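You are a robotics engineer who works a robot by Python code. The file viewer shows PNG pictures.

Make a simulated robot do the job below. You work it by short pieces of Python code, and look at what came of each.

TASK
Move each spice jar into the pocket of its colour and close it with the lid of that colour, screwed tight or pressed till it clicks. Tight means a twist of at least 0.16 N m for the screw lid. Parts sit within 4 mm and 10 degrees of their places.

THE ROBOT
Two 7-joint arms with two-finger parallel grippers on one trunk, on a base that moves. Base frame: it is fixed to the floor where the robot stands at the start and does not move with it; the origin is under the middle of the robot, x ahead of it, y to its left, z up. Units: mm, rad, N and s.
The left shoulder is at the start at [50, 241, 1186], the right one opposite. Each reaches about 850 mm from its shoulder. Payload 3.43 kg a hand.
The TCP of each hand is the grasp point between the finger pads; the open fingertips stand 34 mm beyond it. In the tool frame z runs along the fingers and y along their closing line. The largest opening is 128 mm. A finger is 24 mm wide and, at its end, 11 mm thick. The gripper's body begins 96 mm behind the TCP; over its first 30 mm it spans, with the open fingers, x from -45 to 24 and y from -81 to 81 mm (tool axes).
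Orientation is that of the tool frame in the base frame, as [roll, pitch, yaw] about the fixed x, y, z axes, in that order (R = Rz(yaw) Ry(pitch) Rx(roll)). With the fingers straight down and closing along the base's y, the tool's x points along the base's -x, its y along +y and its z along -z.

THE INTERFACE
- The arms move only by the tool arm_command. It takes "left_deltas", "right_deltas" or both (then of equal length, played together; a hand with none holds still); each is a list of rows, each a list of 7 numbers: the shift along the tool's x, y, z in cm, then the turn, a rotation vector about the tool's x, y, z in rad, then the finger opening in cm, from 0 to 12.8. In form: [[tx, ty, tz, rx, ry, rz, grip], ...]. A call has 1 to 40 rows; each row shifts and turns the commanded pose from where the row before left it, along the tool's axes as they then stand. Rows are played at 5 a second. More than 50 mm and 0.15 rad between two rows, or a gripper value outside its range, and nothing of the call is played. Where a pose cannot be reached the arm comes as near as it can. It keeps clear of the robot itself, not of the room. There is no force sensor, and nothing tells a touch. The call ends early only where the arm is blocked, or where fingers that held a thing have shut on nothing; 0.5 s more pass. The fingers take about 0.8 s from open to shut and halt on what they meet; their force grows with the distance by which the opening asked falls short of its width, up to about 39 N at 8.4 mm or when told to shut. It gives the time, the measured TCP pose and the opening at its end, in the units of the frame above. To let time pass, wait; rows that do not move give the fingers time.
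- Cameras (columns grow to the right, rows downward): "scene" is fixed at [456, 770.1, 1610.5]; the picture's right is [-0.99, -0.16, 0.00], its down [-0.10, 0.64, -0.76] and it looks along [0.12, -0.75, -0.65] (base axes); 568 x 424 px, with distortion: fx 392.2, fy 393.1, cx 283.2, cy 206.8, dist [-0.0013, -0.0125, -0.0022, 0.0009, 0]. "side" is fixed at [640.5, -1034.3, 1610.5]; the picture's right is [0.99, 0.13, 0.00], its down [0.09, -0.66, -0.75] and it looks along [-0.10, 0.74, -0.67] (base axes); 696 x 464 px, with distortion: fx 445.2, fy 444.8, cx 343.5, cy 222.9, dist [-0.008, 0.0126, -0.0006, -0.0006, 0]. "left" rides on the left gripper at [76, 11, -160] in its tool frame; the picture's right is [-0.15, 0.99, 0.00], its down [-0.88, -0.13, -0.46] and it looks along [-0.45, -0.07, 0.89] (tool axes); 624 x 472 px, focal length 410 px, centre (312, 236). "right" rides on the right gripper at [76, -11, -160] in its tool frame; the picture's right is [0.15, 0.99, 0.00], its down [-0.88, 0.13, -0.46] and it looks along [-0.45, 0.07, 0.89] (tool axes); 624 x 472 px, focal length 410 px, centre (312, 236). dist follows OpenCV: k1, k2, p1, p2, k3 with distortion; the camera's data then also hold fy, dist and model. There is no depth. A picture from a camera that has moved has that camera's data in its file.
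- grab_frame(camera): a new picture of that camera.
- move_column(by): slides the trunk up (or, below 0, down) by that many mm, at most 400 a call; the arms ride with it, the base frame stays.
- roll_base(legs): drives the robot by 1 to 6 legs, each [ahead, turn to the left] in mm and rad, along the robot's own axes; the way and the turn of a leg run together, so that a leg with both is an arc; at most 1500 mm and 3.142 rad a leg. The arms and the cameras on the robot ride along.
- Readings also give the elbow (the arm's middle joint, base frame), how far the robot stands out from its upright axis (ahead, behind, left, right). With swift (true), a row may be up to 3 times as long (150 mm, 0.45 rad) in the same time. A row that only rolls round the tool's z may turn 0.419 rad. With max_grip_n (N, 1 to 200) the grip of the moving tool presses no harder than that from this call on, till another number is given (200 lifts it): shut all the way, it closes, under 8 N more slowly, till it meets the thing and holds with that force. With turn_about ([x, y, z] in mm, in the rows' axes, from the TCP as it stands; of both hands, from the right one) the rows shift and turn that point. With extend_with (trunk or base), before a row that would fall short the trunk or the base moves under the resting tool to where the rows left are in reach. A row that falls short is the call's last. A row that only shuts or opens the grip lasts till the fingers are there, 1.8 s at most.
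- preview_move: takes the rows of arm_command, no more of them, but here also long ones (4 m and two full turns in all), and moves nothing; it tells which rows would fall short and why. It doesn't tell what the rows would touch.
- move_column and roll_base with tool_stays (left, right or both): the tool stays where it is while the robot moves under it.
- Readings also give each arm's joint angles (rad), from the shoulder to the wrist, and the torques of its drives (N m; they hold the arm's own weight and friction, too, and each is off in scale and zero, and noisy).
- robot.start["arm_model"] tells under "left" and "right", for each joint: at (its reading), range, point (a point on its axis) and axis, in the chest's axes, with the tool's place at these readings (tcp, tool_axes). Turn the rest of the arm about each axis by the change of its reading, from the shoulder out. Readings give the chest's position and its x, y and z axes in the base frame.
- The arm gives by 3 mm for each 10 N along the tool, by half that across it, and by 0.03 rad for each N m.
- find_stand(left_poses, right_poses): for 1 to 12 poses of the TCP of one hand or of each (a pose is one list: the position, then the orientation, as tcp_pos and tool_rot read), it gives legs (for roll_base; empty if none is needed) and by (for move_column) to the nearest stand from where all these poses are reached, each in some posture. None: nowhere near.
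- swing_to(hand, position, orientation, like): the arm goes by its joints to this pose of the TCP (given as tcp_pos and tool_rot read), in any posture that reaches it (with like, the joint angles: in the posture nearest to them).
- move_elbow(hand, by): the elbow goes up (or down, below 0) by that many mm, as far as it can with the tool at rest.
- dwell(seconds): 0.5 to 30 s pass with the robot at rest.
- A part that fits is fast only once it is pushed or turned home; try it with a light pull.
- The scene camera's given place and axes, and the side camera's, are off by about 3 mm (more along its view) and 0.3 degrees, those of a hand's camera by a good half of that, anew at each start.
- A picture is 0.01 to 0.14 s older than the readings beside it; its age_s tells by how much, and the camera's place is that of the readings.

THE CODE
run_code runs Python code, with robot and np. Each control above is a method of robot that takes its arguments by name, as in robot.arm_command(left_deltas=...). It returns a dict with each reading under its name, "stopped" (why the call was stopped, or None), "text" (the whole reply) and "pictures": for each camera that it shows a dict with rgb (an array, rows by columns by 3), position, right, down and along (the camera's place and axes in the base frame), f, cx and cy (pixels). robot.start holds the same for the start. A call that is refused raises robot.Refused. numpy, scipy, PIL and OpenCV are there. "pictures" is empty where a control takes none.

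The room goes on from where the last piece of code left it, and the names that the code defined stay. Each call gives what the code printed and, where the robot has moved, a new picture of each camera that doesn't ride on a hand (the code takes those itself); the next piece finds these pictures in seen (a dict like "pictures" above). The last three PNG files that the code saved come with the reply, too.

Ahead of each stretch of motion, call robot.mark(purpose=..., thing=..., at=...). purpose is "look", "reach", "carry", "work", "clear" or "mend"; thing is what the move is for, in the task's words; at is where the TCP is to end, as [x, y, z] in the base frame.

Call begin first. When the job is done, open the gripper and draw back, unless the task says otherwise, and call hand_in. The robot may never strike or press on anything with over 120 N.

Request:
begin()

```text
The code runs in /workdir/runs/start0.
time: 0.0
left_tcp_pos: [305.1, 9.5, 1160.8]
left_tool_rot: [-3.14, 0.0, -3.139]
left_gripper_width: 128.1
left_joint angles: [2.14, 0.279, -1.443, 1.831, -0.965, 1.682, -1.517]
left_joint torques: [11.77, 1.05, 5.21, -3.02, 0.07, 0.02, -0.17]
left_elbow: [305.6, 308.5, 1350.5]
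right_tcp_pos: [312.2, -310.9, 1108.0]
right_tool_rot: [-3.142, -0.002, 3.14]
right_gripper_width: 128.2
right_joint angles: [-0.147, 2.049, 0.536, 2.194, -0.979, 1.566, -2.353]
right_joint torques: [6.2, 6.69, 4.69, -3.31, 0.04, 0.09, 0.0]
right_elbow: [88.4, -511.7, 1334.6]
trunk travel left (down, up): [-357.0, 44.0]
robot x, y, heading: [-0.0, -0.7, 0.002]
stands out: [371.0, 280.0, 361.0, 585.0]
chest position: [0.3, 1.0, 1185.4]
chest axes: [[1.0, 0.0, 0.0], [0.0, 1.0, 0.0], [0.0, 0.0, 1.0]]
at 0 s; pictures: scene, side
```

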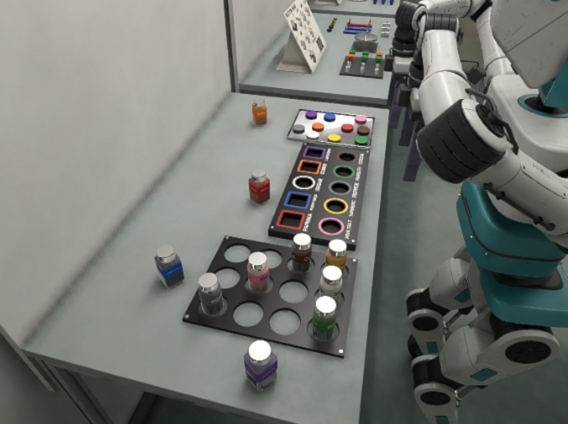

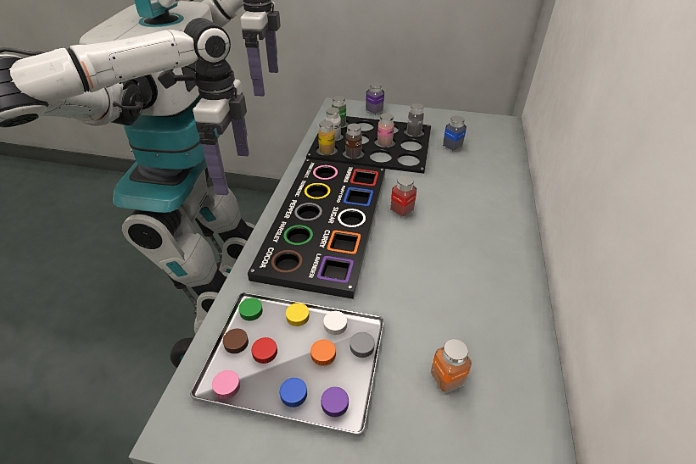

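```python
import cv2, json
from PIL import Image
s=robot.start
print({k:(v if k not in('pictures','text') else None) for k,v in s.items()})
for c,p in s['pictures'].items():
    print(c,{k:v for k,v in p.items() if k!='rgb'})
def save(a,name,sc=1,box=None):
    if box: a=a[box[1]:box[3],box[0]:box[2]]
    if sc!=1: a=cv2.resize(a,None,fx=sc,fy=sc,interpolation=cv2.INTER_CUBIC)
    Image.fromarray(a).save(name)
P0=s['pictures']
save(P0['scene']['rgb'],'a.png',4,(130,80,400,410))
save(P0['side']['rgb'],'b.png',4,(230,70,490,310))
save(P0['side']['rgb'],'c.png',4,(180,270,490,450))
```

```text
{'stopped': None, 'text': None, 'time': 0.0, 'left_tcp_pos': [305.1, 9.5, 1160.8], 'left_tool_rot': [-3.14, 0.0, -3.139], 'left_gripper_width': 128.1, 'left_joint angles': [2.14, 0.279, -1.443, 1.831, -0.965, 1.682, -1.517], 'left_joint torques': [11.77, 1.05, 5.21, -3.02, 0.07, 0.02, -0.17], 'left_elbow': [305.6, 308.5, 1350.5], 'right_tcp_pos': [312.2, -310.9, 1108.0], 'right_tool_rot': [-3.142, -0.002, 3.14], 'right_gripper_width': 128.2, 'right_joint angles': [-0.147, 2.049, 0.536, 2.194, -0.979, 1.566, -2.353], 'right_joint torques': [6.2, 6.69, 4.69, -3.31, 0.04, 0.09, 0.0], 'right_elbow': [88.4, -511.7, 1334.6], 'trunk travel left (down, up)': [-357.0, 44.0], 'robot x, y, heading': [-0.0, -0.7, 0.002], 'stands out': [371.0, 280.0, 361.0, 585.0], 'chest position': [0.3, 1.0, 1185.4], 'chest axes': [[1.0, 0.0, 0.0], [0.0, 1.0, 0.0], [0.0, 0.0, 1.0]], 'pictures': None, 'arm_model': {'left': {'at': [2.13977, 0.27925, -1.44304, 1.83137, -0.96534, 1.68232, -1.51634], 'range': [[-1.15192, 2.96706], [-0.40143, 2.56563], [-2.56563, 2.56563], [0.03491, 2.51327], [-2.86234, 2.86234], [-2.00713, 2.00713], [-3.00197, 3.00197]], 'point': [[50.0, 176.7, 0.0], [50.0, 241.1, 0.0], [125.3, 266.8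, 48.2], [304.3, 307.5, 165.7], [315.7, 212.7, 187.8], [305.0, 10.3, 210.8], [305.1, 10.2, 155.8]], 'axis': [[0.0, -1.0, 0.0], [-0.5388, 0.0, 0.8424], [-0.8098, -0.2756, -0.5179], [0.564, -0.1225, -0.8166], [0.0525, 0.9923, -0.1126], [0.9986, -0.0527, 0.0007], [-0.0006, 0.0014, 1.0]], 'slides': [False, False, False, False, False, False, False], 'tcp': [305.2, 9.9, -25.2], 'tool_axes': [[-1.0, -0.0018, -0.0006], [-0.0018, 1.0, -0.0014], [0.0006, -0.0014, -1.0]]}, 'right': {'at': [-0.14608, 2.04971, 0.53582, 2.19405, -0.97826, 1.56626, -2.35201], 'range': [[-1.15192, 2.96706], [-0.40143, 2.56563], [-2.56563, 2.56563], [0.03491, 2.51327], [-2.86234, 2.86234], [-2.00713, 2.00713], [-3.00197, 3.00197]], 'point': [[50.0, -176.8, 0.0], [50.0, -241.2, 0.0], [56.2, -323.7, 42.4], [89.1, -511.6, 147.8], [168.6, -455.2, 158.6], [312.5, -310.5, 157.8], [312.5, -310.5, 102.8]], 'axis': [[0.0, -1.0, 0.0], [-0.9893, 0.0, 0.1456], [0.0671, -0.8875, 0.4559], [-0.394, 0.3962, 0.8293], [0.7051, 0.7091, -0.0038], [-0.7091, 0.7051, -0.0005], [0.0009, 0.0002, -1.0]], 'slides': [False, False, False, False, False, False, False], 'tcp': [312.7, -310.5, -78.2], 'tool_axes': [[-1.0, 0.0014, -0.0009], [0.0014, 1.0, 0.0002], [0.0009, 0.0002, -1.0]]}}}
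scene {'position': array([ 456. ,  770.1, 1610.5]), 'right': array([-0.9876, -0.1573,  0.    ]), 'down': array([-0.1019,  0.6399, -0.7616]), 'along': array([ 0.1198, -0.7522, -0.648 ]), 'f': 392.2, 'cx': 283.2, 'cy': 206.8, 'fy': 393.1, 'dist': array([-0.0013, -0.0125, -0.0022,  0.0009,  0.    ]), 'model': 'radial', 'age_s': 0.126}
right {'position': array([ 237.2, -321.7, 1267.1]), 'right': array([-1.439e-01,  9.896e-01, -8.000e-04]), 'down': array([0.8806, 0.1284, 0.4561]), 'along': array([ 0.4515,  0.065 , -0.8899]), 'f': 410.2, 'cx': 312.0, 'cy': 236.0, 'age_s': 0.02}
left {'position': array([ 230.5,   21.1, 1319.4]), 'right': array([ 1.449e-01,  9.895e-01, -9.000e-04]), 'down': array([ 0.8806, -0.1284,  0.4563]), 'along': array([ 0.4513, -0.0669, -0.8898]), 'f': 410.2, 'cx': 312.0, 'cy': 236.0, 'age_s': 0.041}
side {'position': array([  640.5, -1034.3,  1610.5]), 'right': array([0.9912, 0.1321, 0.    ]), 'down': array([ 0.0881, -0.6611, -0.7451]), 'along': array([-0.0984,  0.7386, -0.6669]), 'f': 445.2, 'cx': 343.5, 'cy': 222.9, 'fy': 444.8, 'dist': array([-0.008 ,  0.0126, -0.0006, -0.0006,  0.    ]), 'model': 'radial', 'age_s': 0.105}
at 0 s; pictures: a.png, b.png, c.png
```

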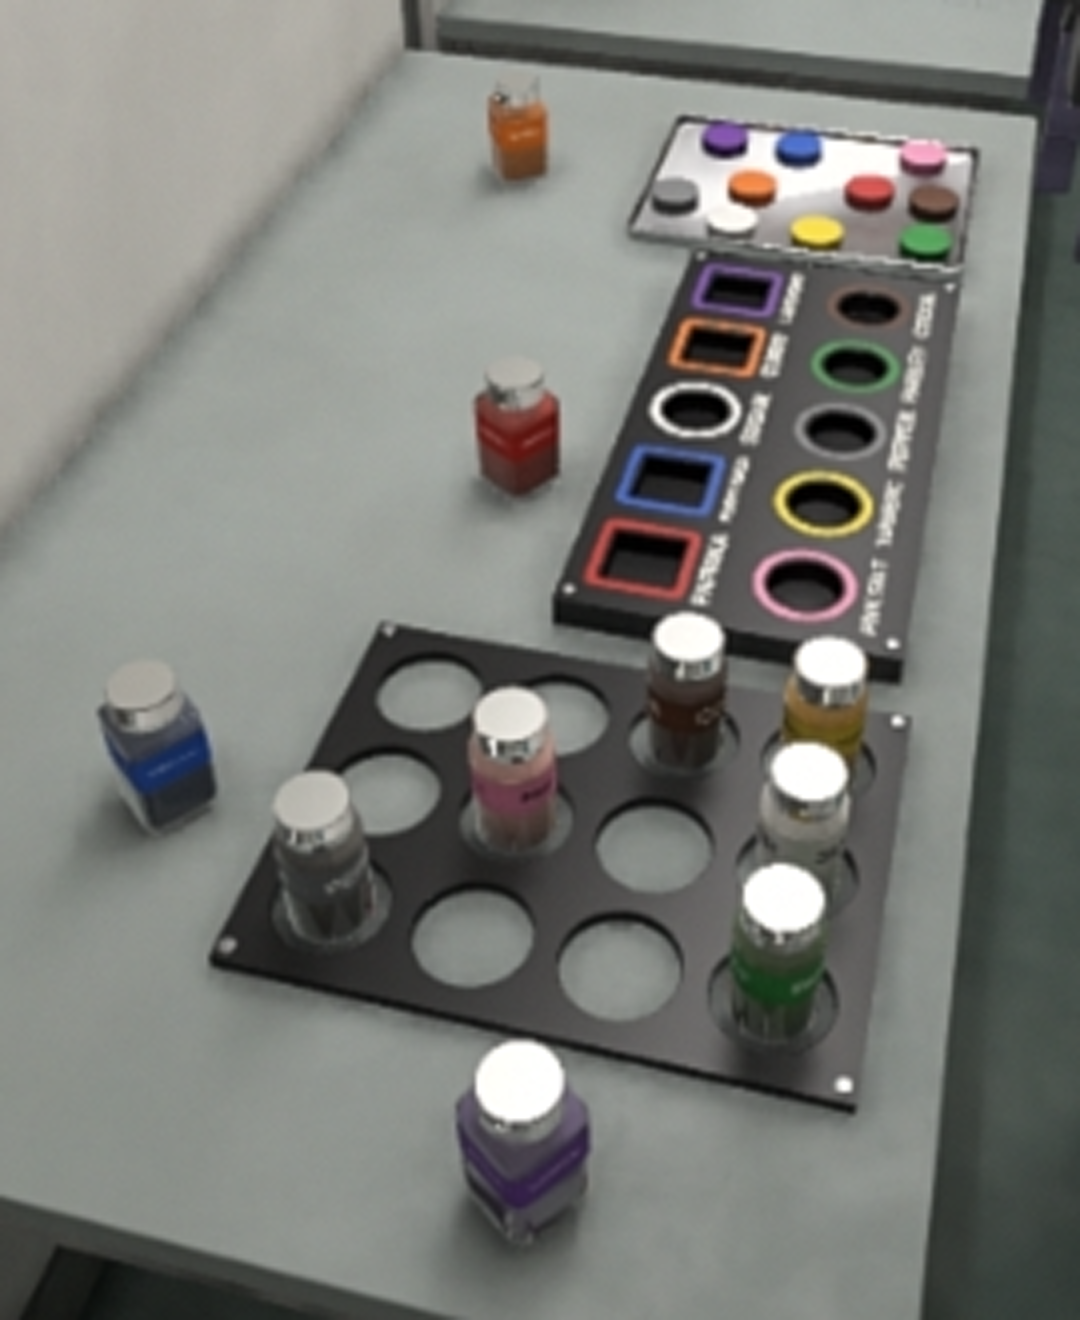

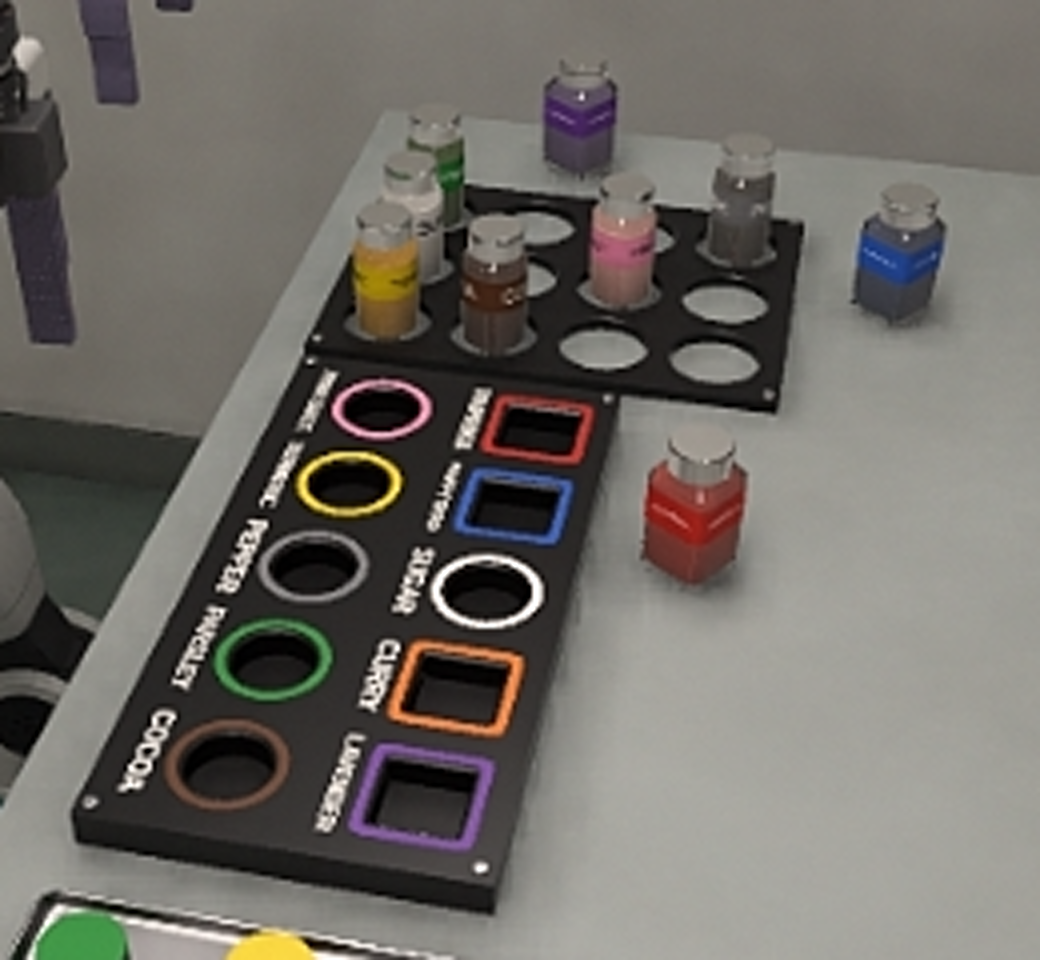

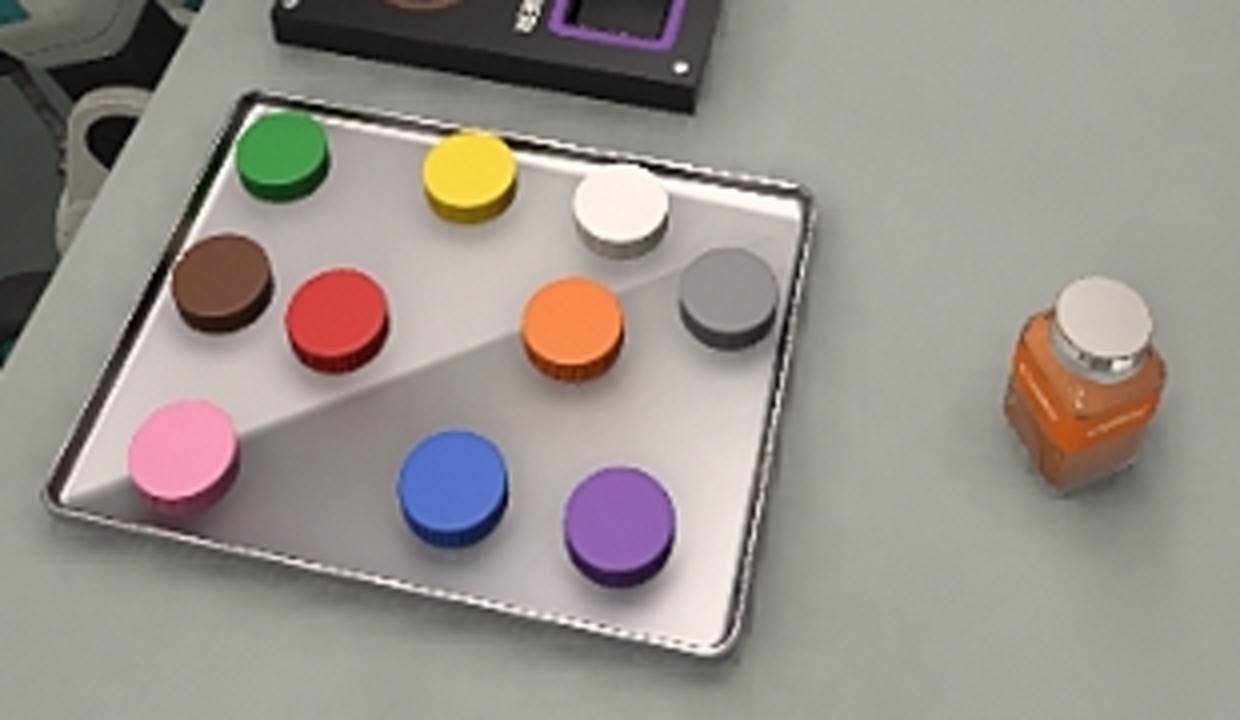

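```python
save(P0['left']['rgb'],'a.png',2)
save(P0['right']['rgb'],'b.png',2)
```

```text
at 0 s; pictures: a.png, b.png
```

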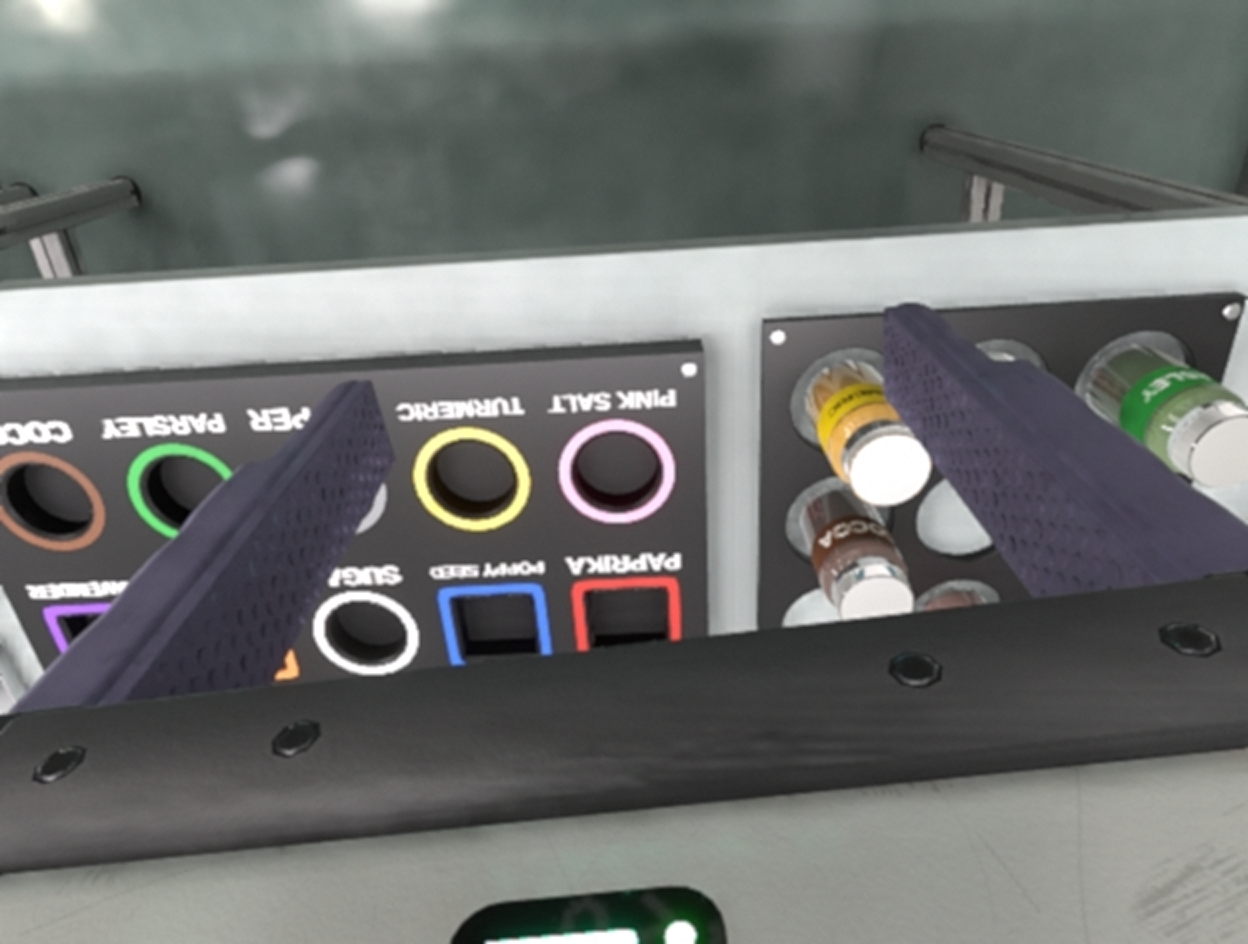

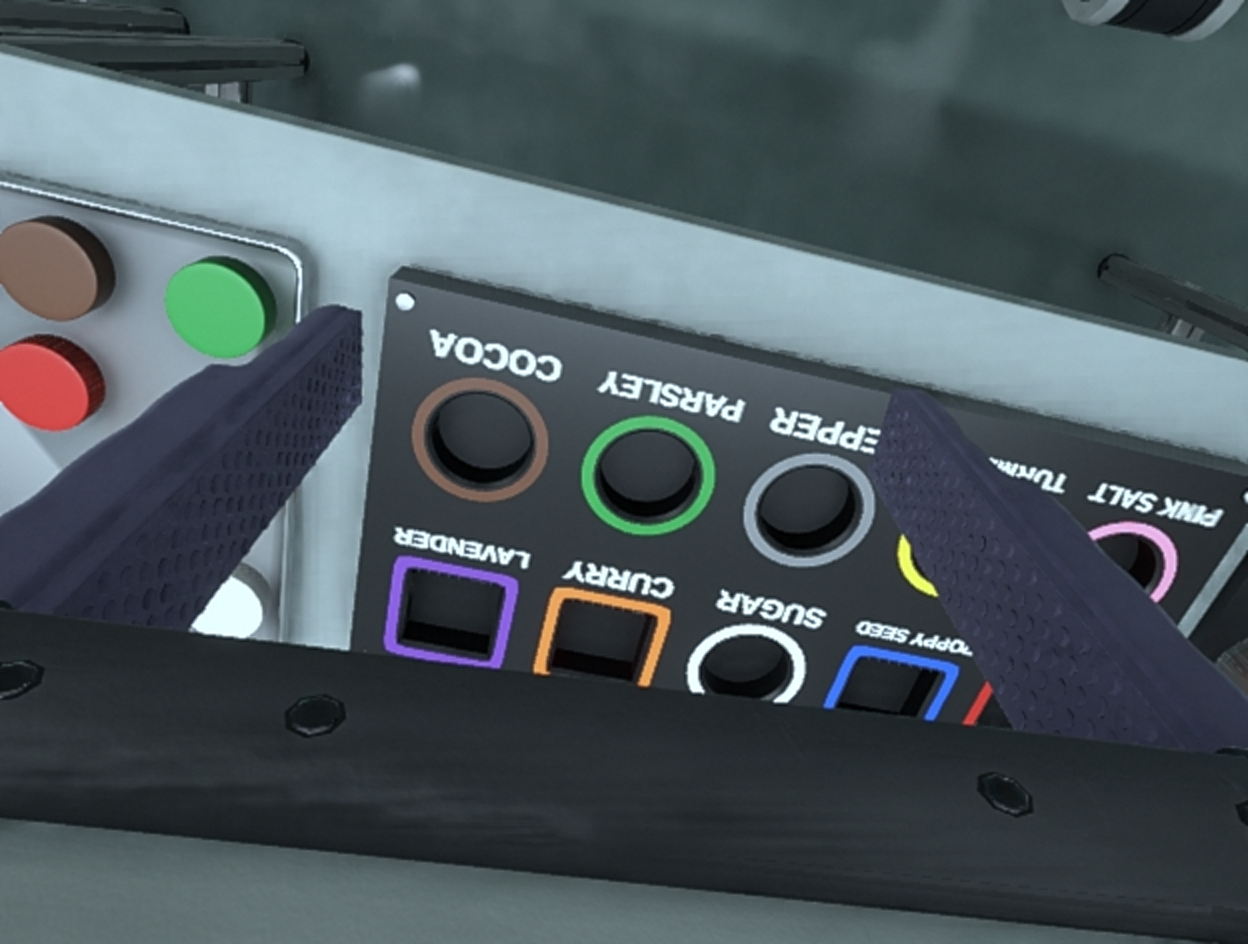

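```python
from scipy.spatial.transform import Rotation as Rot
from scipy.optimize import least_squares
from scipy import ndimage as ndi
np.set_printoptions(precision=2,suppress=True,linewidth=160)
def camR(p):
    R=np.array([p['right'],p['down'],p['along']],float)
    U,_,Vt=np.linalg.svd(R); return U@Vt
def proj(p,X):
    X=np.asarray(X,float); Y=(X-np.array(p['position']))@camR(p).T
    x=Y[...,0]/Y[...,2]; y=Y[...,1]/Y[...,2]
    if 'dist' in p:
        k1,k2,p1,p2,k3=p['dist']; r2=x*x+y*y; g=1+k1*r2+k2*r2**2+k3*r2**3
        x,y=x*g+2*p1*x*y+p2*(r2+2*x*x), y*g+p1*(r2+2*y*y)+2*p2*x*y
    return np.stack([p['f']*x+p['cx'],p.get('fy',p['f'])*y+p['cy']],-1)
def ray(p,uv):
    uv=np.asarray(uv,float)
    x=(uv[...,0]-p['cx'])/p['f']; y=(uv[...,1]-p['cy'])/p.get('fy',p['f'])
    if 'dist' in p:
        k1,k2,p1,p2,k3=p['dist']; x0,y0=x,y
        for _ in range(8):
            r2=x*x+y*y; g=1+k1*r2+k2*r2**2+k3*r2**3
            x,y=(x0-2*p1*x*y-p2*(r2+2*x*x))/g,(y0-p1*(r2+2*y*y)-2*p2*x*y)/g
    d=np.stack([x,y,np.ones_like(x)],-1)@camR(p)
    return d/np.linalg.norm(d,axis=-1,keepdims=True)
def onz(p,uv,z):
    d=ray(p,uv); o=np.array(p['position']); t=(z-o[2])/d[...,2]
    return o+d*t[...,None] if d.ndim>1 else o+d*t
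def tri(obs):
    A=np.zeros((3,3));b=np.zeros(3)
    for p,uv in obs:
        d=ray(p,uv);M=np.eye(3)-np.outer(d,d);A+=M;b+=M@np.array(p['position'])
    X=np.linalg.solve(A,b)
    return X,[np.round(proj(p,X)-uv,1).tolist() for p,uv in obs]
def U(x,y,sc,o=(0,0)): return np.array([(x+.5)/sc-.5+o[0],(y+.5)/sc-.5+o[1]])
S=lambda x,y:(P0['scene'],U(x,y,4,(130,80)))
D=lambda x,y:(P0['side'],U(x,y,4,(230,70)))
D2=lambda x,y:(P0['side'],U(x,y,4,(180,270)))
L=lambda x,y:(P0['left'],U(x,y,2))
R_=lambda x,y:(P0['right'],U(x,y,2))
T={'pk_pink':[S(805,585),D(381,408),L(617,470)],
'pk_yellow':[S(823,503),D(349,483),L(472,478)],
'pk_grey':[S(840,430),D(314,567),R_(810,509)],
'pk_green':[S(855,365),D(273,659),R_(648,475)],
'pk_brown':[S(867,307),D(227,764),R_(480,438),L(48,500)],
'pk_red':[S(644,558),D(538,428)],
'pk_blue':[S(671,480),D(513,506)],
'pk_white':[S(695,409),D(487,591),L(365,632)],
'pk_orange':[S(718,346),D(456,688)],
'pk_purple':[S(738,290),D(422,796),R_(451,612)],
'screw1':[S(893,644),D(310,361),L(689,370)],
'screw2':[S(950,287),D(90,802),R_(404,301)],
'screw3':[S(568,589),D(608,398)],
'screw4':[S(701,256),D(481,867)],
'ts1':[S(898,721),D(317,338),L(778,337)],
'ts2':[S(844,1085),L(1231,311)],
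'ts3':[S(388,629),D(768,394)],
'j_yellow':[S(831,662),D(384,214),L(890,470)],
'j_brown':[S(689,637),D(496,228)],
'j_white':[S(809,770),D(410,163)],
'j_green':[S(784,896),D(435,114)],
'j_pink':[S(511,712),D(627,186)],
'j_grey':[S(311,798),D(748,147)],
'j_blue':[S(140,686),D(911,197)],
'j_purple':[S(519,1077),D(584,62)],
'j_red':[S(514,374),D(702,444)],
'j_orange':[S(516,83),D2(1104,315)],
'l_green':[S(925,238),D2(282,148)],
'l_yellow':[S(817,229),D2(469,169)],
'l_white':[S(731,218),D2(621,202)],
'l_grey':[S(674,192),D2(728,290)],
'l_brown':[S(933,199),D2(222,275)],
'l_red':[S(869,187),D2(337,312)],
'l_orange':[S(752,184),D2(573,321)],
'l_pink':[S(923,154),D2(184,449)],
'l_blue':[S(798,144),D2(453,481)],
'l_purple':[S(725,135),D2(620,518)],
}
TX={}
for k,v in T.items():
    X,e=tri(v);TX[k]=X;print(k,X,e)
```

```text
pk_pink [451.07 -17.   880.76] [[-0.3, 0.3], [-0.3, -0.2], [-0.7, 0.4]]
pk_yellow [ 443.94 -104.8   880.61] [[-0.2, 0.5], [-0.3, -0.3], [-1.0, 0.5]]
pk_grey [ 437.71 -193.09  882.01] [[-0.7, 0.0], [-0.1, -0.8], [-1.1, -2.1]]
pk_green [ 430.03 -281.5   882.09] [[-0.7, -0.2], [-0.1, -0.4], [-0.0, -1.9]]
pk_brown [ 422.48 -368.61  879.86] [[-0.3, 0.3], [0.1, 0.1], [2.0, -1.6], [-2.7, 1.4]]
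pk_red [563.25 -27.81 881.14] [[-0.3, -0.0], [-0.3, 0.0]]
pk_blue [ 555.66 -115.85  880.42] [[-0.2, -0.0], [-0.3, -0.0]]
pk_white [ 548.22 -202.36  880.31] [[-0.2, 0.5], [-0.5, -0.1], [-0.7, 1.0]]
pk_orange [ 540.64 -291.79  880.96] [[-0.4, -0.0], [-0.5, -0.0]]
pk_purple [ 533.97 -379.19  881.9 ] [[-0.7, -0.4], [-0.3, -0.2], [0.6, -1.9]]
screw1 [391.59  32.28 883.2 ] [[-0.5, 0.2], [0.0, -0.5], [-1.2, -1.0]]
screw2 [ 354.68 -409.45  883.21] [[-0.6, -0.3], [-0.3, 0.1], [1.1, -1.7]]
screw3 [609.18  12.61 882.61] [[-0.3, -0.0], [-0.3, 0.0]]
screw4 [ 571.07 -425.99  882.21] [[-0.6, -0.0], [-0.9, -0.0]]
ts1 [385.35  85.1  868.22] [[-0.5, 0.3], [-0.1, -0.4], [-1.1, -0.5]]
ts2 [406.77 338.25 868.93] [[-0.3, -0.2], [0.3, -0.6]]
ts3 [723.93  54.54 867.73] [[-0.1, -0.0], [-0.1, 0.0]]
j_yellow [432.66 124.33 954.43] [[-0.4, 0.1], [-0.1, -0.3], [-0.6, -0.5]]
j_brown [516.39 115.51 953.28] [[-0.3, -0.0], [-0.3, -0.0]]
j_white [439.57 205.7  953.14] [[-0.2, 0.0], [-0.1, -0.0]]
j_green [446.93 289.64 953.38] [[-0.3, 0.0], [-0.2, -0.0]]
j_pink [607.62 190.32 953.66] [[-0.2, -0.0], [-0.2, 0.0]]
j_grey [698.91 266.93 953.28] [[0.3, 0.1], [0.2, -0.1]]
j_blue [820.69 203.82 952.77] [[0.1, 0.0], [0.1, -0.0]]
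j_purple [558.41 405.91 951.39] [[-0.2, -0.0], [-0.1, 0.0]]
j_red [ 673.29 -129.78  952.51] [[-0.3, -0.1], [-0.3, 0.0]]
j_orange [ 770.62 -595.51  951.42] [[-0.6, -0.2], [-1.5, 0.2]]
l_green [ 374.89 -499.84  874.84] [[-0.4, 0.1], [-0.7, -0.1]]
l_yellow [ 472.54 -500.39  875.07] [[-0.4, 0.0], [-0.8, -0.1]]
l_white [ 551.97 -509.66  874.19] [[-0.3, 0.0], [-0.6, -0.0]]
l_grey [ 610.27 -552.21  872.74] [[-0.3, -0.0], [-0.5, -0.0]]
l_brown [ 367.61 -576.02  872.93] [[-0.3, 0.1], [-0.6, -0.1]]
l_red [ 428.02 -588.89  873.43] [[-0.3, 0.1], [-0.6, -0.1]]
l_orange [ 539.05 -578.67  872.83] [[-0.4, 0.0], [-0.8, -0.1]]
l_pink [ 378.2  -665.03  872.32] [[-0.4, 0.1], [-0.9, -0.2]]
l_blue [ 500.79 -664.76  873.68] [[-0.3, 0.0], [-0.7, -0.1]]
l_purple [ 575.09 -672.05  873.95] [[-0.4, 0.0], [-1.0, -0.1]]
at 0 s; pictures: none, as the robot has not moved
```

```python
def ortho(p,c,z,half=(60,60),res=0.25):
    # picture up = +x, left = +y
    xs=c[0]+half[0]-np.arange(int(2*half[0]/res)+1)*res
    ys=c[1]+half[1]-np.arange(int(2*half[1]/res)+1)*res
    X,Y=np.meshgrid(xs,ys,indexing='ij')
    uv=proj(p,np.stack([X,Y,np.full_like(X,z)],-1)).astype(np.float32)
    return cv2.remap(p['rgb'],uv[...,0],uv[...,1],cv2.INTER_CUBIC)
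def crop(p,X,r=30,sc=8):
    u=proj(p,X); u0=int(round(u[0]))-r; v0=int(round(u[1]))-r
    a=cv2.copyMakeBorder(p['rgb'],200,200,200,200,cv2.BORDER_CONSTANT)[v0+200:v0+200+2*r,u0+200:u0+200+2*r]
    return cv2.resize(a,None,fx=sc,fy=sc,interpolation=cv2.INTER_CUBIC),(u0,v0)
rows=[]
for cam in('scene','side'):
    r=[]
    for k in('red','orange','blue','purple'):
        a,o=crop(P0[cam],TX['j_'+k]-[0,0,45],32,7);r.append(a);print(cam,k,o)
    rows.append(np.hstack(r))
save(np.vstack(rows),'a.png')
save(np.vstack([ortho(P0[c],(480,-200),880.5,(140,270),0.4) for c in('left','right')]),'b.png')
a,o=crop(P0['side'],TX['l_orange']+[-50,0,0],90,8);save(a[200:1350],'c.png');print(o)
```

```text
scene red (226, 154)
scene orange (226, 79)
scene blue (136, 232)
scene purple (228, 329)
side red (371, 163)
side orange (418, 331)
side blue (423, 100)
side purple (343, 65)
(206, 257)
at 0 s; pictures: a.png, b.png, c.png
```

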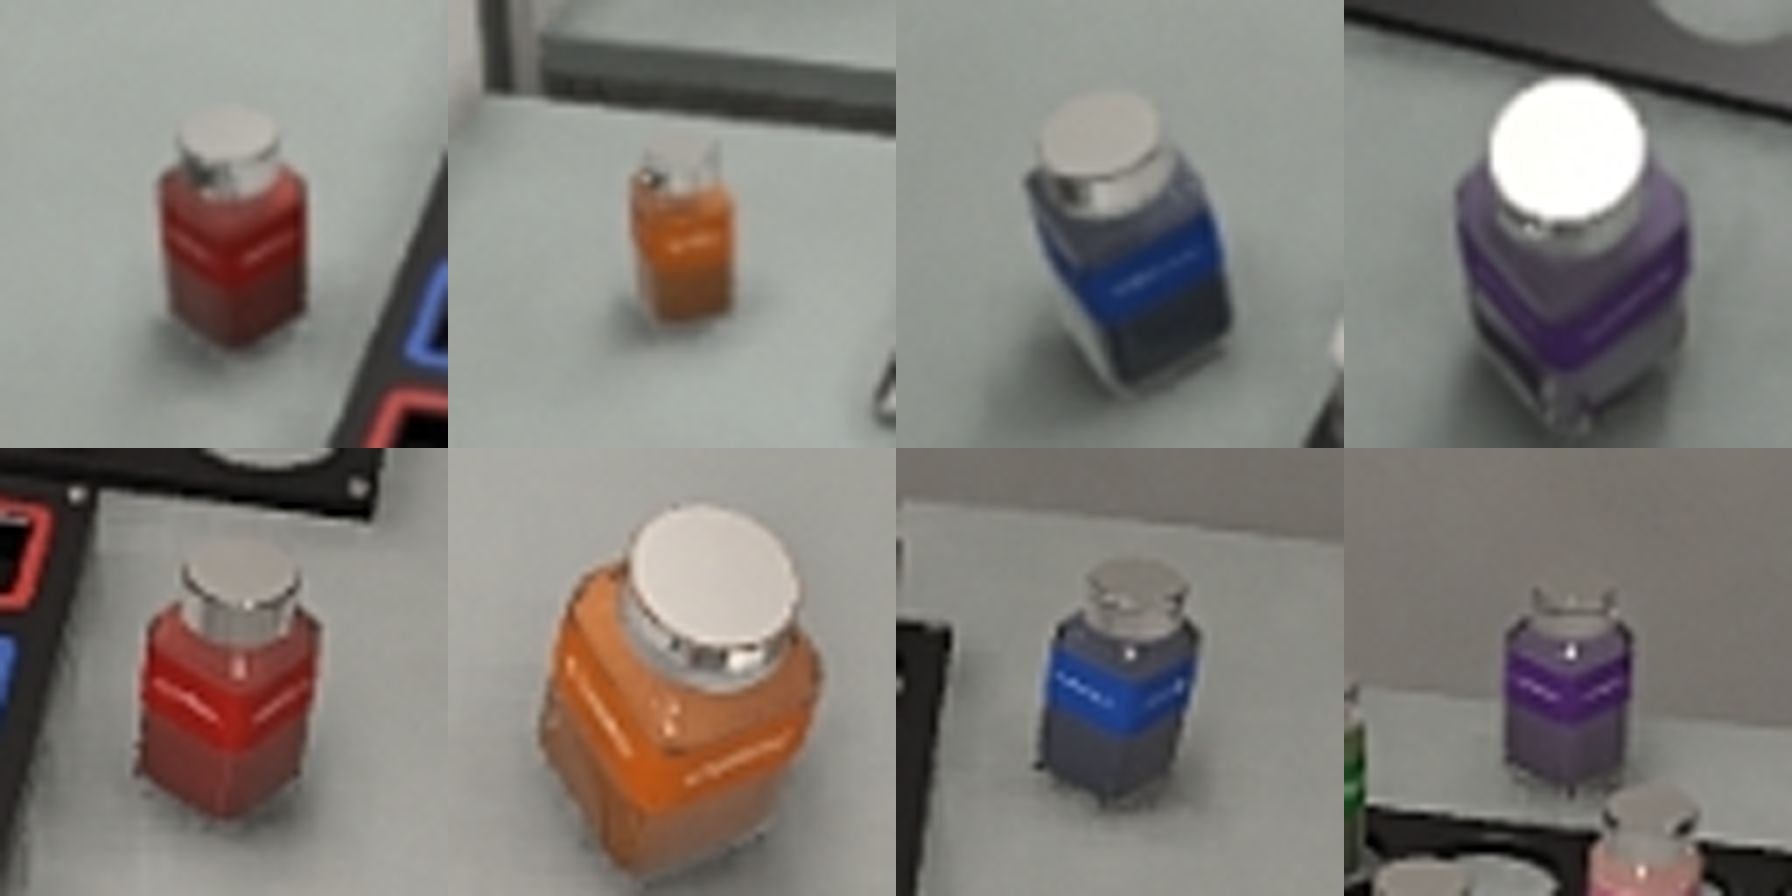

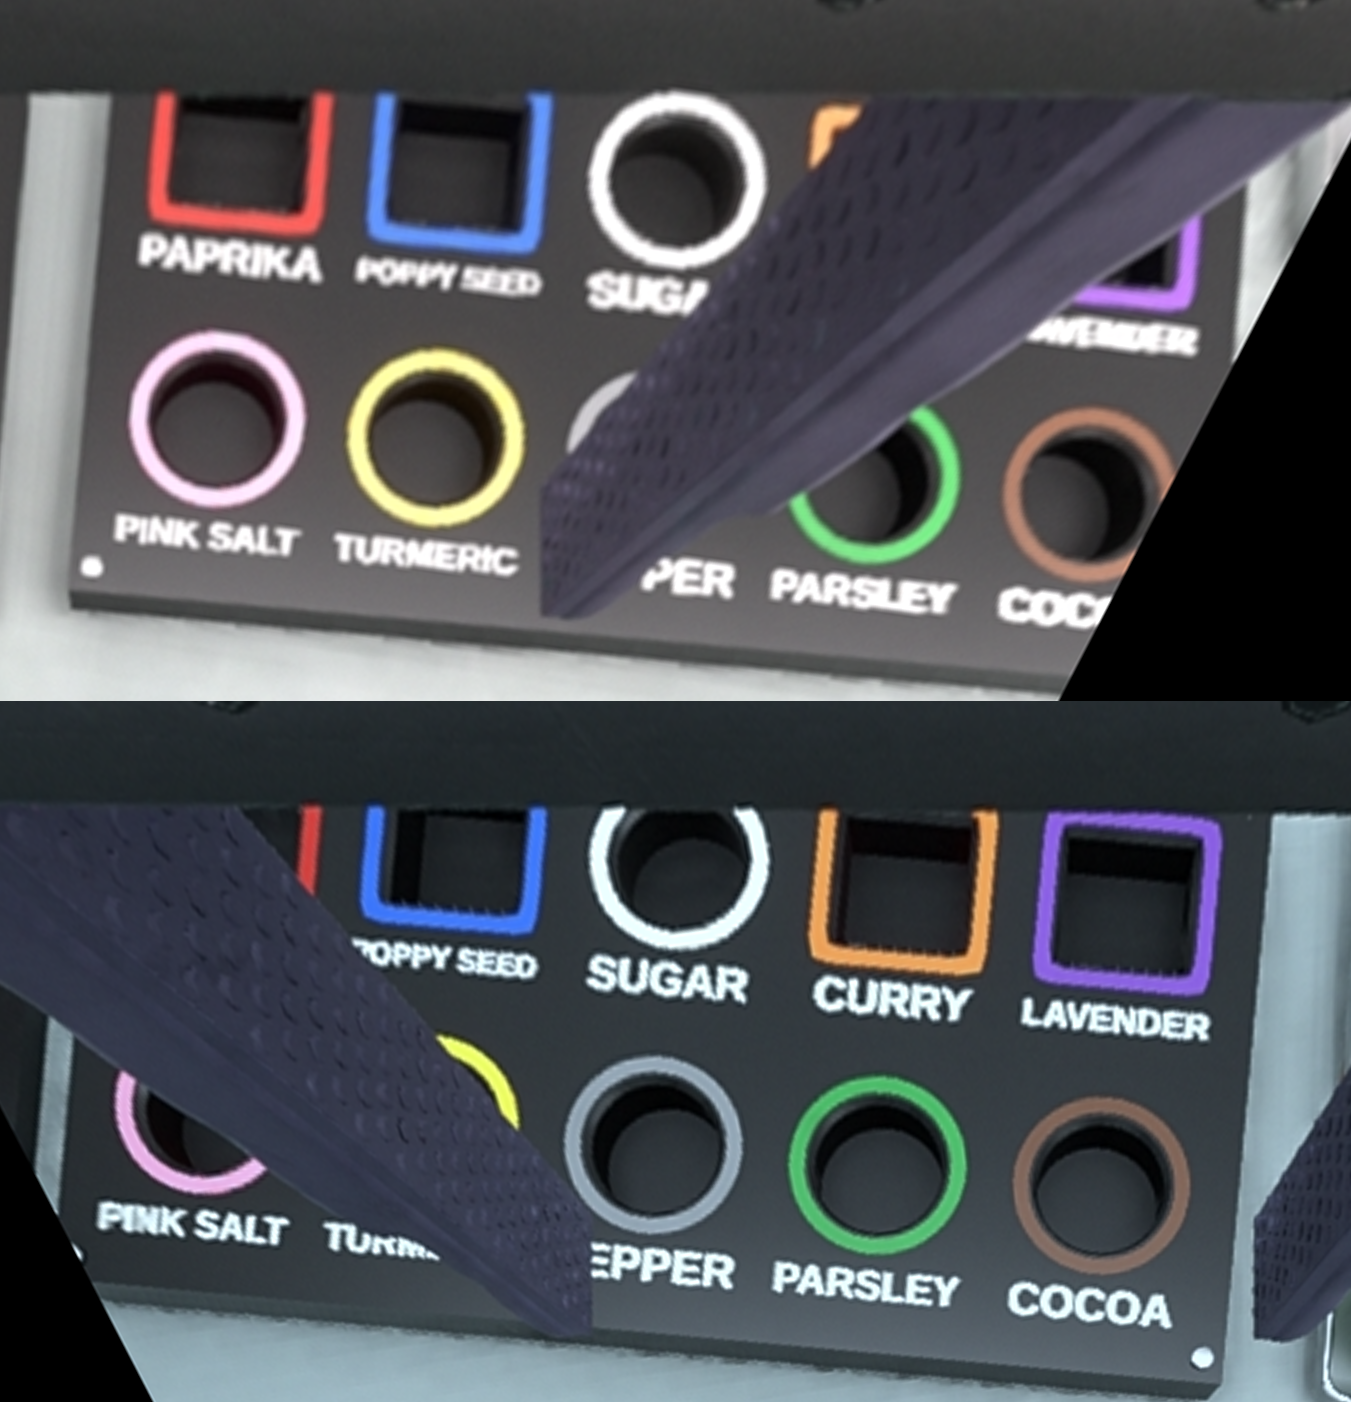

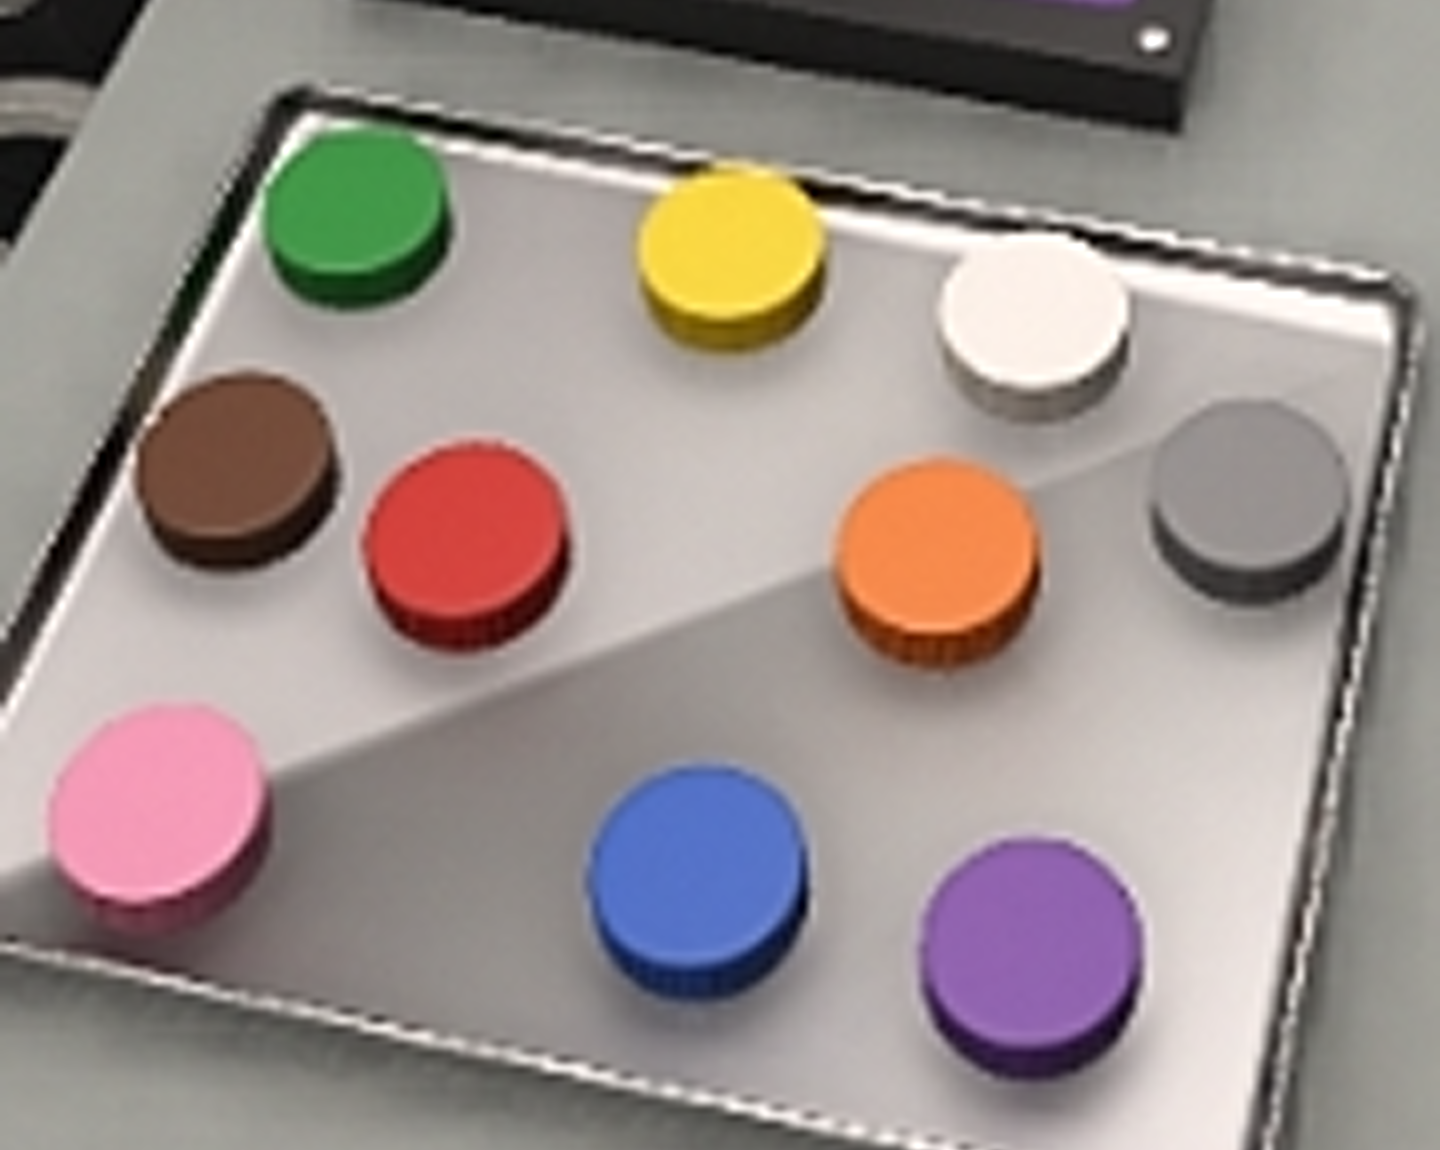

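```python
GRID={'pink':(0,0),'yellow':(0,1),'grey':(0,2),'green':(0,3),'brown':(0,4),'red':(1,0),'blue':(1,1),'white':(1,2),'orange':(1,3),'purple':(1,4)}
SQ={'red','blue','orange','purple'}
rack=np.array([492.8,-198.1,880.8,-0.085,112.,88.,31.5,31.5]) # x,y,z,yaw,px,py,rmid,smid
def R2(a): return np.array([[np.cos(a),-np.sin(a)],[np.sin(a),np.cos(a)]])
def pocket(k,rk=None):
    rk=rack if rk is None else rk; i,j=GRID[k]
    return np.r_[rk[:2]+R2(rk[3])@[(i-.5)*rk[4],(2-j)*rk[5]],rk[2]]
def samp(p,X):
    uv=proj(p,X); im=p['rgb'].astype(np.float32)
    sh=uv.shape[:-1]; u=uv.reshape(sh[0],-1,2).astype(np.float32)
    out=cv2.remap(im,u[...,0],u[...,1],cv2.INTER_CUBIC).reshape(*sh,3)
    ok=(uv[...,0]>1)&(uv[...,0]<im.shape[1]-2)&(uv[...,1]>1)&(uv[...,1]<im.shape[0]-2)
    return out,ok
def ringpts(p,k,off=(0,0),span=9):
    c=pocket(k)+np.r_[off,0]
    if k in SQ:
        B=[];N=[]
        for q in range(4):
            Rq=R2(rack[3]+q*np.pi/2)
            for t in np.linspace(-21,21,8): B.append(Rq@[rack[7],t]);N.append(Rq@[1,0])
        B=np.array(B);N=np.array(N)
    else:
        a=np.arange(32)*2*np.pi/32;N=np.c_[np.cos(a),np.sin(a)];B=N*rack[6]
    t=np.arange(-span,span+.01,.2)
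    XY=c[:2]+B[:,None]+N[:,None]*t[None,:,None]
    X=np.concatenate([XY,np.full(XY.shape[:2]+(1,),c[2])],-1)
    if ((c-p['position'])@camR(p)[2])<50: return np.zeros((0,2))
    V,ok=samp(p,X); out=[];cols=[]
    for i in range(len(B)):
        if not ok[i].all(): continue
        v=(np.clip(V[i],0,255)/255)**1.5; v=v.max(-1)*.5+v.mean(-1)*.5
        m=ndi.uniform_filter1d(v,20).argmax(); hi=np.median(v[max(m-8,0):m+9])
        if m<10 or m>len(t)-11: continue
        l0=v[:m].min(); l1=v[m:].min()
        if hi<2*max(l0,l1) or hi-max(l0,l1)<.06: continue
        a=np.where(v[:m]<(hi+l0)/2)[0]; b=np.where(v[m:]<(hi+l1)/2)[0]
        if not len(a) or not len(b): continue
        a=a[-1];b=b[0]+m
        if b<=a+1: continue
        ta=t[a]+.2*((hi+l0)/2-v[a])/(v[a+1]-v[a]); tb=t[b]-.2*((hi+l1)/2-v[b])/(v[b-1]-v[b])
        if not 5<tb-ta<9.5: continue
        out.append(proj(p,np.r_[c[:2]+B[i]+N[i]*(ta+tb)/2,c[2]]));cols.append(V[i,m])
    return np.array(out).reshape(-1,2)
def ringres(p,k,uv,rk):
    c=pocket(k,rk); X=onz(p,uv,c[2]); d=(X[:,:2]-c[:2])@R2(rk[3])
    r=np.abs(d).max(1)-rk[7] if k in SQ else np.linalg.norm(d,axis=1)-rk[6]
    return r*p['f']/np.linalg.norm(c-p['position'])
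def corr(p,d):
    R=camR(p); q=dict(p); q['position']=np.array(p['position'])+d[:3]@R
    R=Rot.from_rotvec(d[3:]/1000).as_matrix().T@R
    q['right'],q['down'],q['along']=R; return q
CAMS=['scene','side','left','right']
CAL={c:np.zeros(6) for c in CAMS}
OBS=[]
def addobs(cam,p,keys=GRID,minn=12):
    q=corr(p,CAL[cam]); o={}
    for k in keys:
        uv=ringpts(q,k)
        if len(uv)>=minn: o[k]=uv
    OBS.append(dict(cam=cam,p=p,o=o,d=np.zeros(6))); return {k:len(v) for k,v in o.items()}
def bundle(verbose=True):
    global rack
    def un(x): return x[:8],{c:x[8+6*i:14+6*i] for i,c in enumerate(CAMS)},x[32:].reshape(-1,6)
    def rob(r,s=.6): return np.sign(r)*s*np.sqrt(np.log1p((r/s)**2))
    def f(x):
        rk,cal,dd=un(x);r=[]
        for o,d in zip(OBS,dd):
            q=corr(o['p'],cal[o['cam']]+d)
            for k,uv in o['o'].items(): r.append(rob(ringres(q,k,uv,rk))/.5)
            r.append(d/(np.r_[.3,.3,.3,1.2,1.2,1.2] if o['cam'] in('left','right') else .01))
        for c in CAMS: r.append(cal[c]/(np.r_[2,2,4,3.5,3.5,3.5]*(1 if c in('scene','side') else .6)))
        for g in EXTRA: r.append(g(rk,cal))
        return np.concatenate(r)
    x0=np.concatenate([rack]+[CAL[c] for c in CAMS]+[o['d'] for o in OBS])
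    s=least_squares(f,x0,x_scale='jac',max_nfev=25); rk,cal,dd=un(s.x); rack=rk.copy()
    for c in CAMS: CAL[c]=cal[c].copy()
    for o,d in zip(OBS,dd): o['d']=d.copy()
    sd=np.sqrt(np.diag(np.linalg.inv(s.jac.T@s.jac)))
    if verbose:
        print('rack',rack,'yaw',rack[3],'sd',sd[:8])
        for i,c in enumerate(CAMS): print(c,CAL[c],'sd',sd[8+6*i:14+6*i])
        for o in OBS[-6:]:
            q=corr(o['p'],CAL[o['cam']]+o['d'])
            if o['o']: print(o['cam'],o['d'],np.median(np.abs(np.concatenate([ringres(q,k,uv,rack) for k,uv in o['o'].items()]))))
EXTRA=[]
for it in range(2):
    OBS.clear()
    for c in CAMS: print(c,addobs(c,P0[c]))
    bundle()
C0={c:corr(P0[c],CAL[c]) for c in CAMS}
name={id(P0[c]):c for c in CAMS}
for k,v in T.items():
    X,e=tri([(C0[name[id(p)]],uv) for p,uv in v]);TX[k]=X;print(k,X,e)
save(P0['scene']['rgb'],'a.png',4,(330,100,568,424))
save(P0['side']['rgb'],'b.png',4,(90,60,330,400))
```

```text
scene {'pink': 32, 'yellow': 30, 'red': 30, 'blue': 26, 'white': 32, 'orange': 20, 'purple': 20}
side {'pink': 32, 'yellow': 32, 'grey': 32, 'green': 30, 'brown': 32, 'red': 24, 'blue': 28, 'white': 32, 'orange': 32, 'purple': 32}
left {'pink': 32, 'yellow': 32, 'green': 20, 'brown': 22, 'red': 23, 'blue': 24, 'white': 32}
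right {'grey': 23, 'green': 29, 'brown': 27, 'blue': 13, 'white': 15, 'orange': 16, 'purple': 16}
rack [ 494.06 -198.04  884.06   -0.09  111.95   87.98   31.46   31.5 ] yaw -0.08589424129940672 sd [1.1  0.94 1.53 0.   0.29 0.2  0.08 0.09]
scene [-0.96 -0.31 -0.85  1.48 -1.16  0.52] sd [1.64 1.63 2.83 1.39 1.46 1.84]
side [-0.99 -0.17  0.03  1.85  1.51  1.07] sd [1.56 1.55 2.71 1.21 1.28 1.44]
left [-0.29  0.83 -3.73 -2.68 -1.16 -0.41] sd [0.97 0.96 1.49 1.55 1.5  1.37]
right [ 0.33 -0.82  4.56  1.04  0.74 -2.78] sd [0.96 0.95 1.46 1.68 1.55 1.46]
scene [-0. -0. -0.  0. -0.  0.] 0.05851846646885075
side [-0. -0.  0.  0.  0.  0.] 0.05756574724006548
left [-0.02  0.05 -0.06 -0.88 -0.38 -0.13] 0.058840659866436114
right [ 0.02 -0.05  0.07  0.34  0.24 -0.91] 0.06476717757907977
scene {'pink': 32, 'yellow': 30, 'red': 30, 'blue': 28, 'white': 32, 'orange': 21, 'purple': 19}
side {'pink': 32, 'yellow': 32, 'grey': 32, 'green': 31, 'brown': 32, 'red': 24, 'blue': 27, 'white': 32, 'orange': 32, 'purple': 32}
left {'pink': 32, 'yellow': 32, 'green': 20, 'brown': 22, 'red': 23, 'blue': 24, 'white': 32}
right {'pink': 13, 'grey': 32, 'green': 32, 'brown': 31, 'blue': 21, 'white': 23, 'orange': 24, 'purple': 30}
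rack [ 494.14 -198.16  884.04   -0.09  111.95   87.98   31.47   31.5 ] yaw -0.08585287123429174 sd [1.08 0.92 1.52 0.   0.28 0.2  0.08 0.09]
scene [-1.01 -0.47 -0.98  1.3  -1.21  0.2 ] sd [1.64 1.63 2.83 1.39 1.45 1.83]
side [-0.96 -0.03 -0.14  1.87  1.54  1.01] sd [1.56 1.54 2.69 1.19 1.28 1.42]
left [-0.36  0.87 -3.77 -2.7  -1.21 -0.49] sd [0.96 0.94 1.49 1.53 1.5  1.36]
right [ 0.48 -0.88  4.67  0.88  0.23 -3.02] sd [0.94 0.93 1.44 1.53 1.37 1.36]
scene [-0. -0. -0.  0. -0.  0.] 0.07001675878053439
side [-0. -0. -0.  0.  0.  0.] 0.057019725778390144
left [-0.02  0.05 -0.06 -0.88 -0.39 -0.16] 0.05369476565960473
right [ 0.03 -0.05  0.07  0.29  0.07 -0.99] 0.05313722228096291
pk_pink [452.63 -17.39 883.29] [[0.1, 0.2], [-0.2, 0.0], [-0.0, 0.7]]
pk_yellow [ 445.47 -105.43  883.25] [[0.1, 0.2], [-0.2, 0.0], [-0.2, 0.8]]
pk_grey [ 438.19 -193.36  883.38] [[-0.1, 0.3], [-0.3, -0.2], [-0.8, 0.6]]
pk_green [ 430.52 -281.21  883.71] [[-0.0, 0.1], [-0.2, -0.0], [-0.2, 0.5]]
pk_brown [ 422.97 -368.56  882.59] [[0.3, 0.3], [-0.0, 0.2], [0.3, 0.8], [-0.7, 0.7]]
pk_red [564.88 -27.29 883.8 ] [[-0.1, -0.0], [-0.1, 0.0]]
pk_blue [ 557.27 -115.43  883.06] [[0.0, 0.0], [0.0, 0.0]]
pk_white [ 549.76 -203.24  883.22] [[0.2, 0.2], [-0.2, 0.1], [0.1, 0.9]]
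pk_orange [ 542.21 -291.55  883.63] [[-0.1, -0.0], [-0.1, -0.0]]
pk_purple [ 534.31 -378.13  882.98] [[-0.0, 0.1], [-0.3, 0.0], [-0.2, 0.6]]
screw1 [393.1   32.06 885.66] [[-0.1, 0.1], [0.1, -0.2], [-0.5, -0.4]]
screw2 [ 355.57 -408.3   885.33] [[-0.1, -0.0], [-0.1, 0.0], [0.2, -0.1]]
screw3 [610.79  13.17 885.27] [[-0.1, -0.0], [-0.1, 0.0]]
screw4 [ 572.56 -425.83  884.95] [[-0.2, -0.0], [-0.4, -0.0]]
ts1 [386.88  85.02 870.69] [[-0.1, 0.2], [-0.1, -0.1], [-0.4, 0.1]]
ts2 [408.31 338.44 870.7 ] [[-0.0, -0.0], [0.0, -0.0]]
ts3 [725.48  55.13 870.39] [[0.1, 0.0], [0.1, -0.0]]
j_yellow [434.21 124.49 956.76] [[-0.1, 0.0], [-0.0, -0.0], [-0.1, -0.0]]
j_brown [518.07 116.19 955.91] [[-0.1, -0.0], [-0.1, -0.0]]
j_white [441.36 206.47 955.91] [[0.0, -0.0], [0.0, 0.0]]
j_green [448.75 290.44 956.27] [[-0.1, 0.0], [-0.1, -0.0]]
j_pink [609.23 191.06 956.34] [[-0.1, -0.0], [-0.1, 0.0]]
j_grey [700.49 267.68 956.01] [[0.4, 0.1], [0.3, -0.1]]
j_blue [822.23 204.5  955.36] [[0.2, 0.1], [0.1, -0.1]]
j_purple [560.13 406.68 954.42] [[-0.2, -0.0], [-0.1, 0.0]]
j_red [ 674.77 -129.37  954.96] [[-0.0, -0.0], [-0.0, 0.0]]
j_orange [ 771.8  -595.37  953.99] [[-0.2, -0.1], [-0.5, 0.1]]
l_green [ 376.7  -499.63  877.81] [[-0.1, 0.0], [-0.2, -0.0]]
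l_yellow [ 474.17 -500.23  877.98] [[-0.1, 0.0], [-0.2, -0.0]]
l_white [ 553.47 -509.5   877.05] [[-0.0, 0.0], [-0.0, -0.0]]
l_grey [ 611.66 -552.02  875.61] [[0.1, 0.0], [0.2, 0.0]]
l_brown [ 369.45 -575.76  876.03] [[-0.0, 0.0], [-0.1, -0.0]]
l_red [ 429.73 -588.65  876.52] [[-0.0, 0.0], [-0.0, -0.0]]
l_orange [ 540.55 -578.48  875.82] [[-0.1, 0.0], [-0.1, -0.0]]
l_pink [ 380.04 -664.66  875.58] [[-0.1, 0.0], [-0.3, -0.1]]
l_blue [ 502.35 -664.47  876.85] [[0.0, -0.0], [0.1, 0.0]]
l_purple [ 576.49 -671.77  877.05] [[-0.1, 0.0], [-0.2, -0.0]]
at 0 s; pictures: a.png, b.png
```

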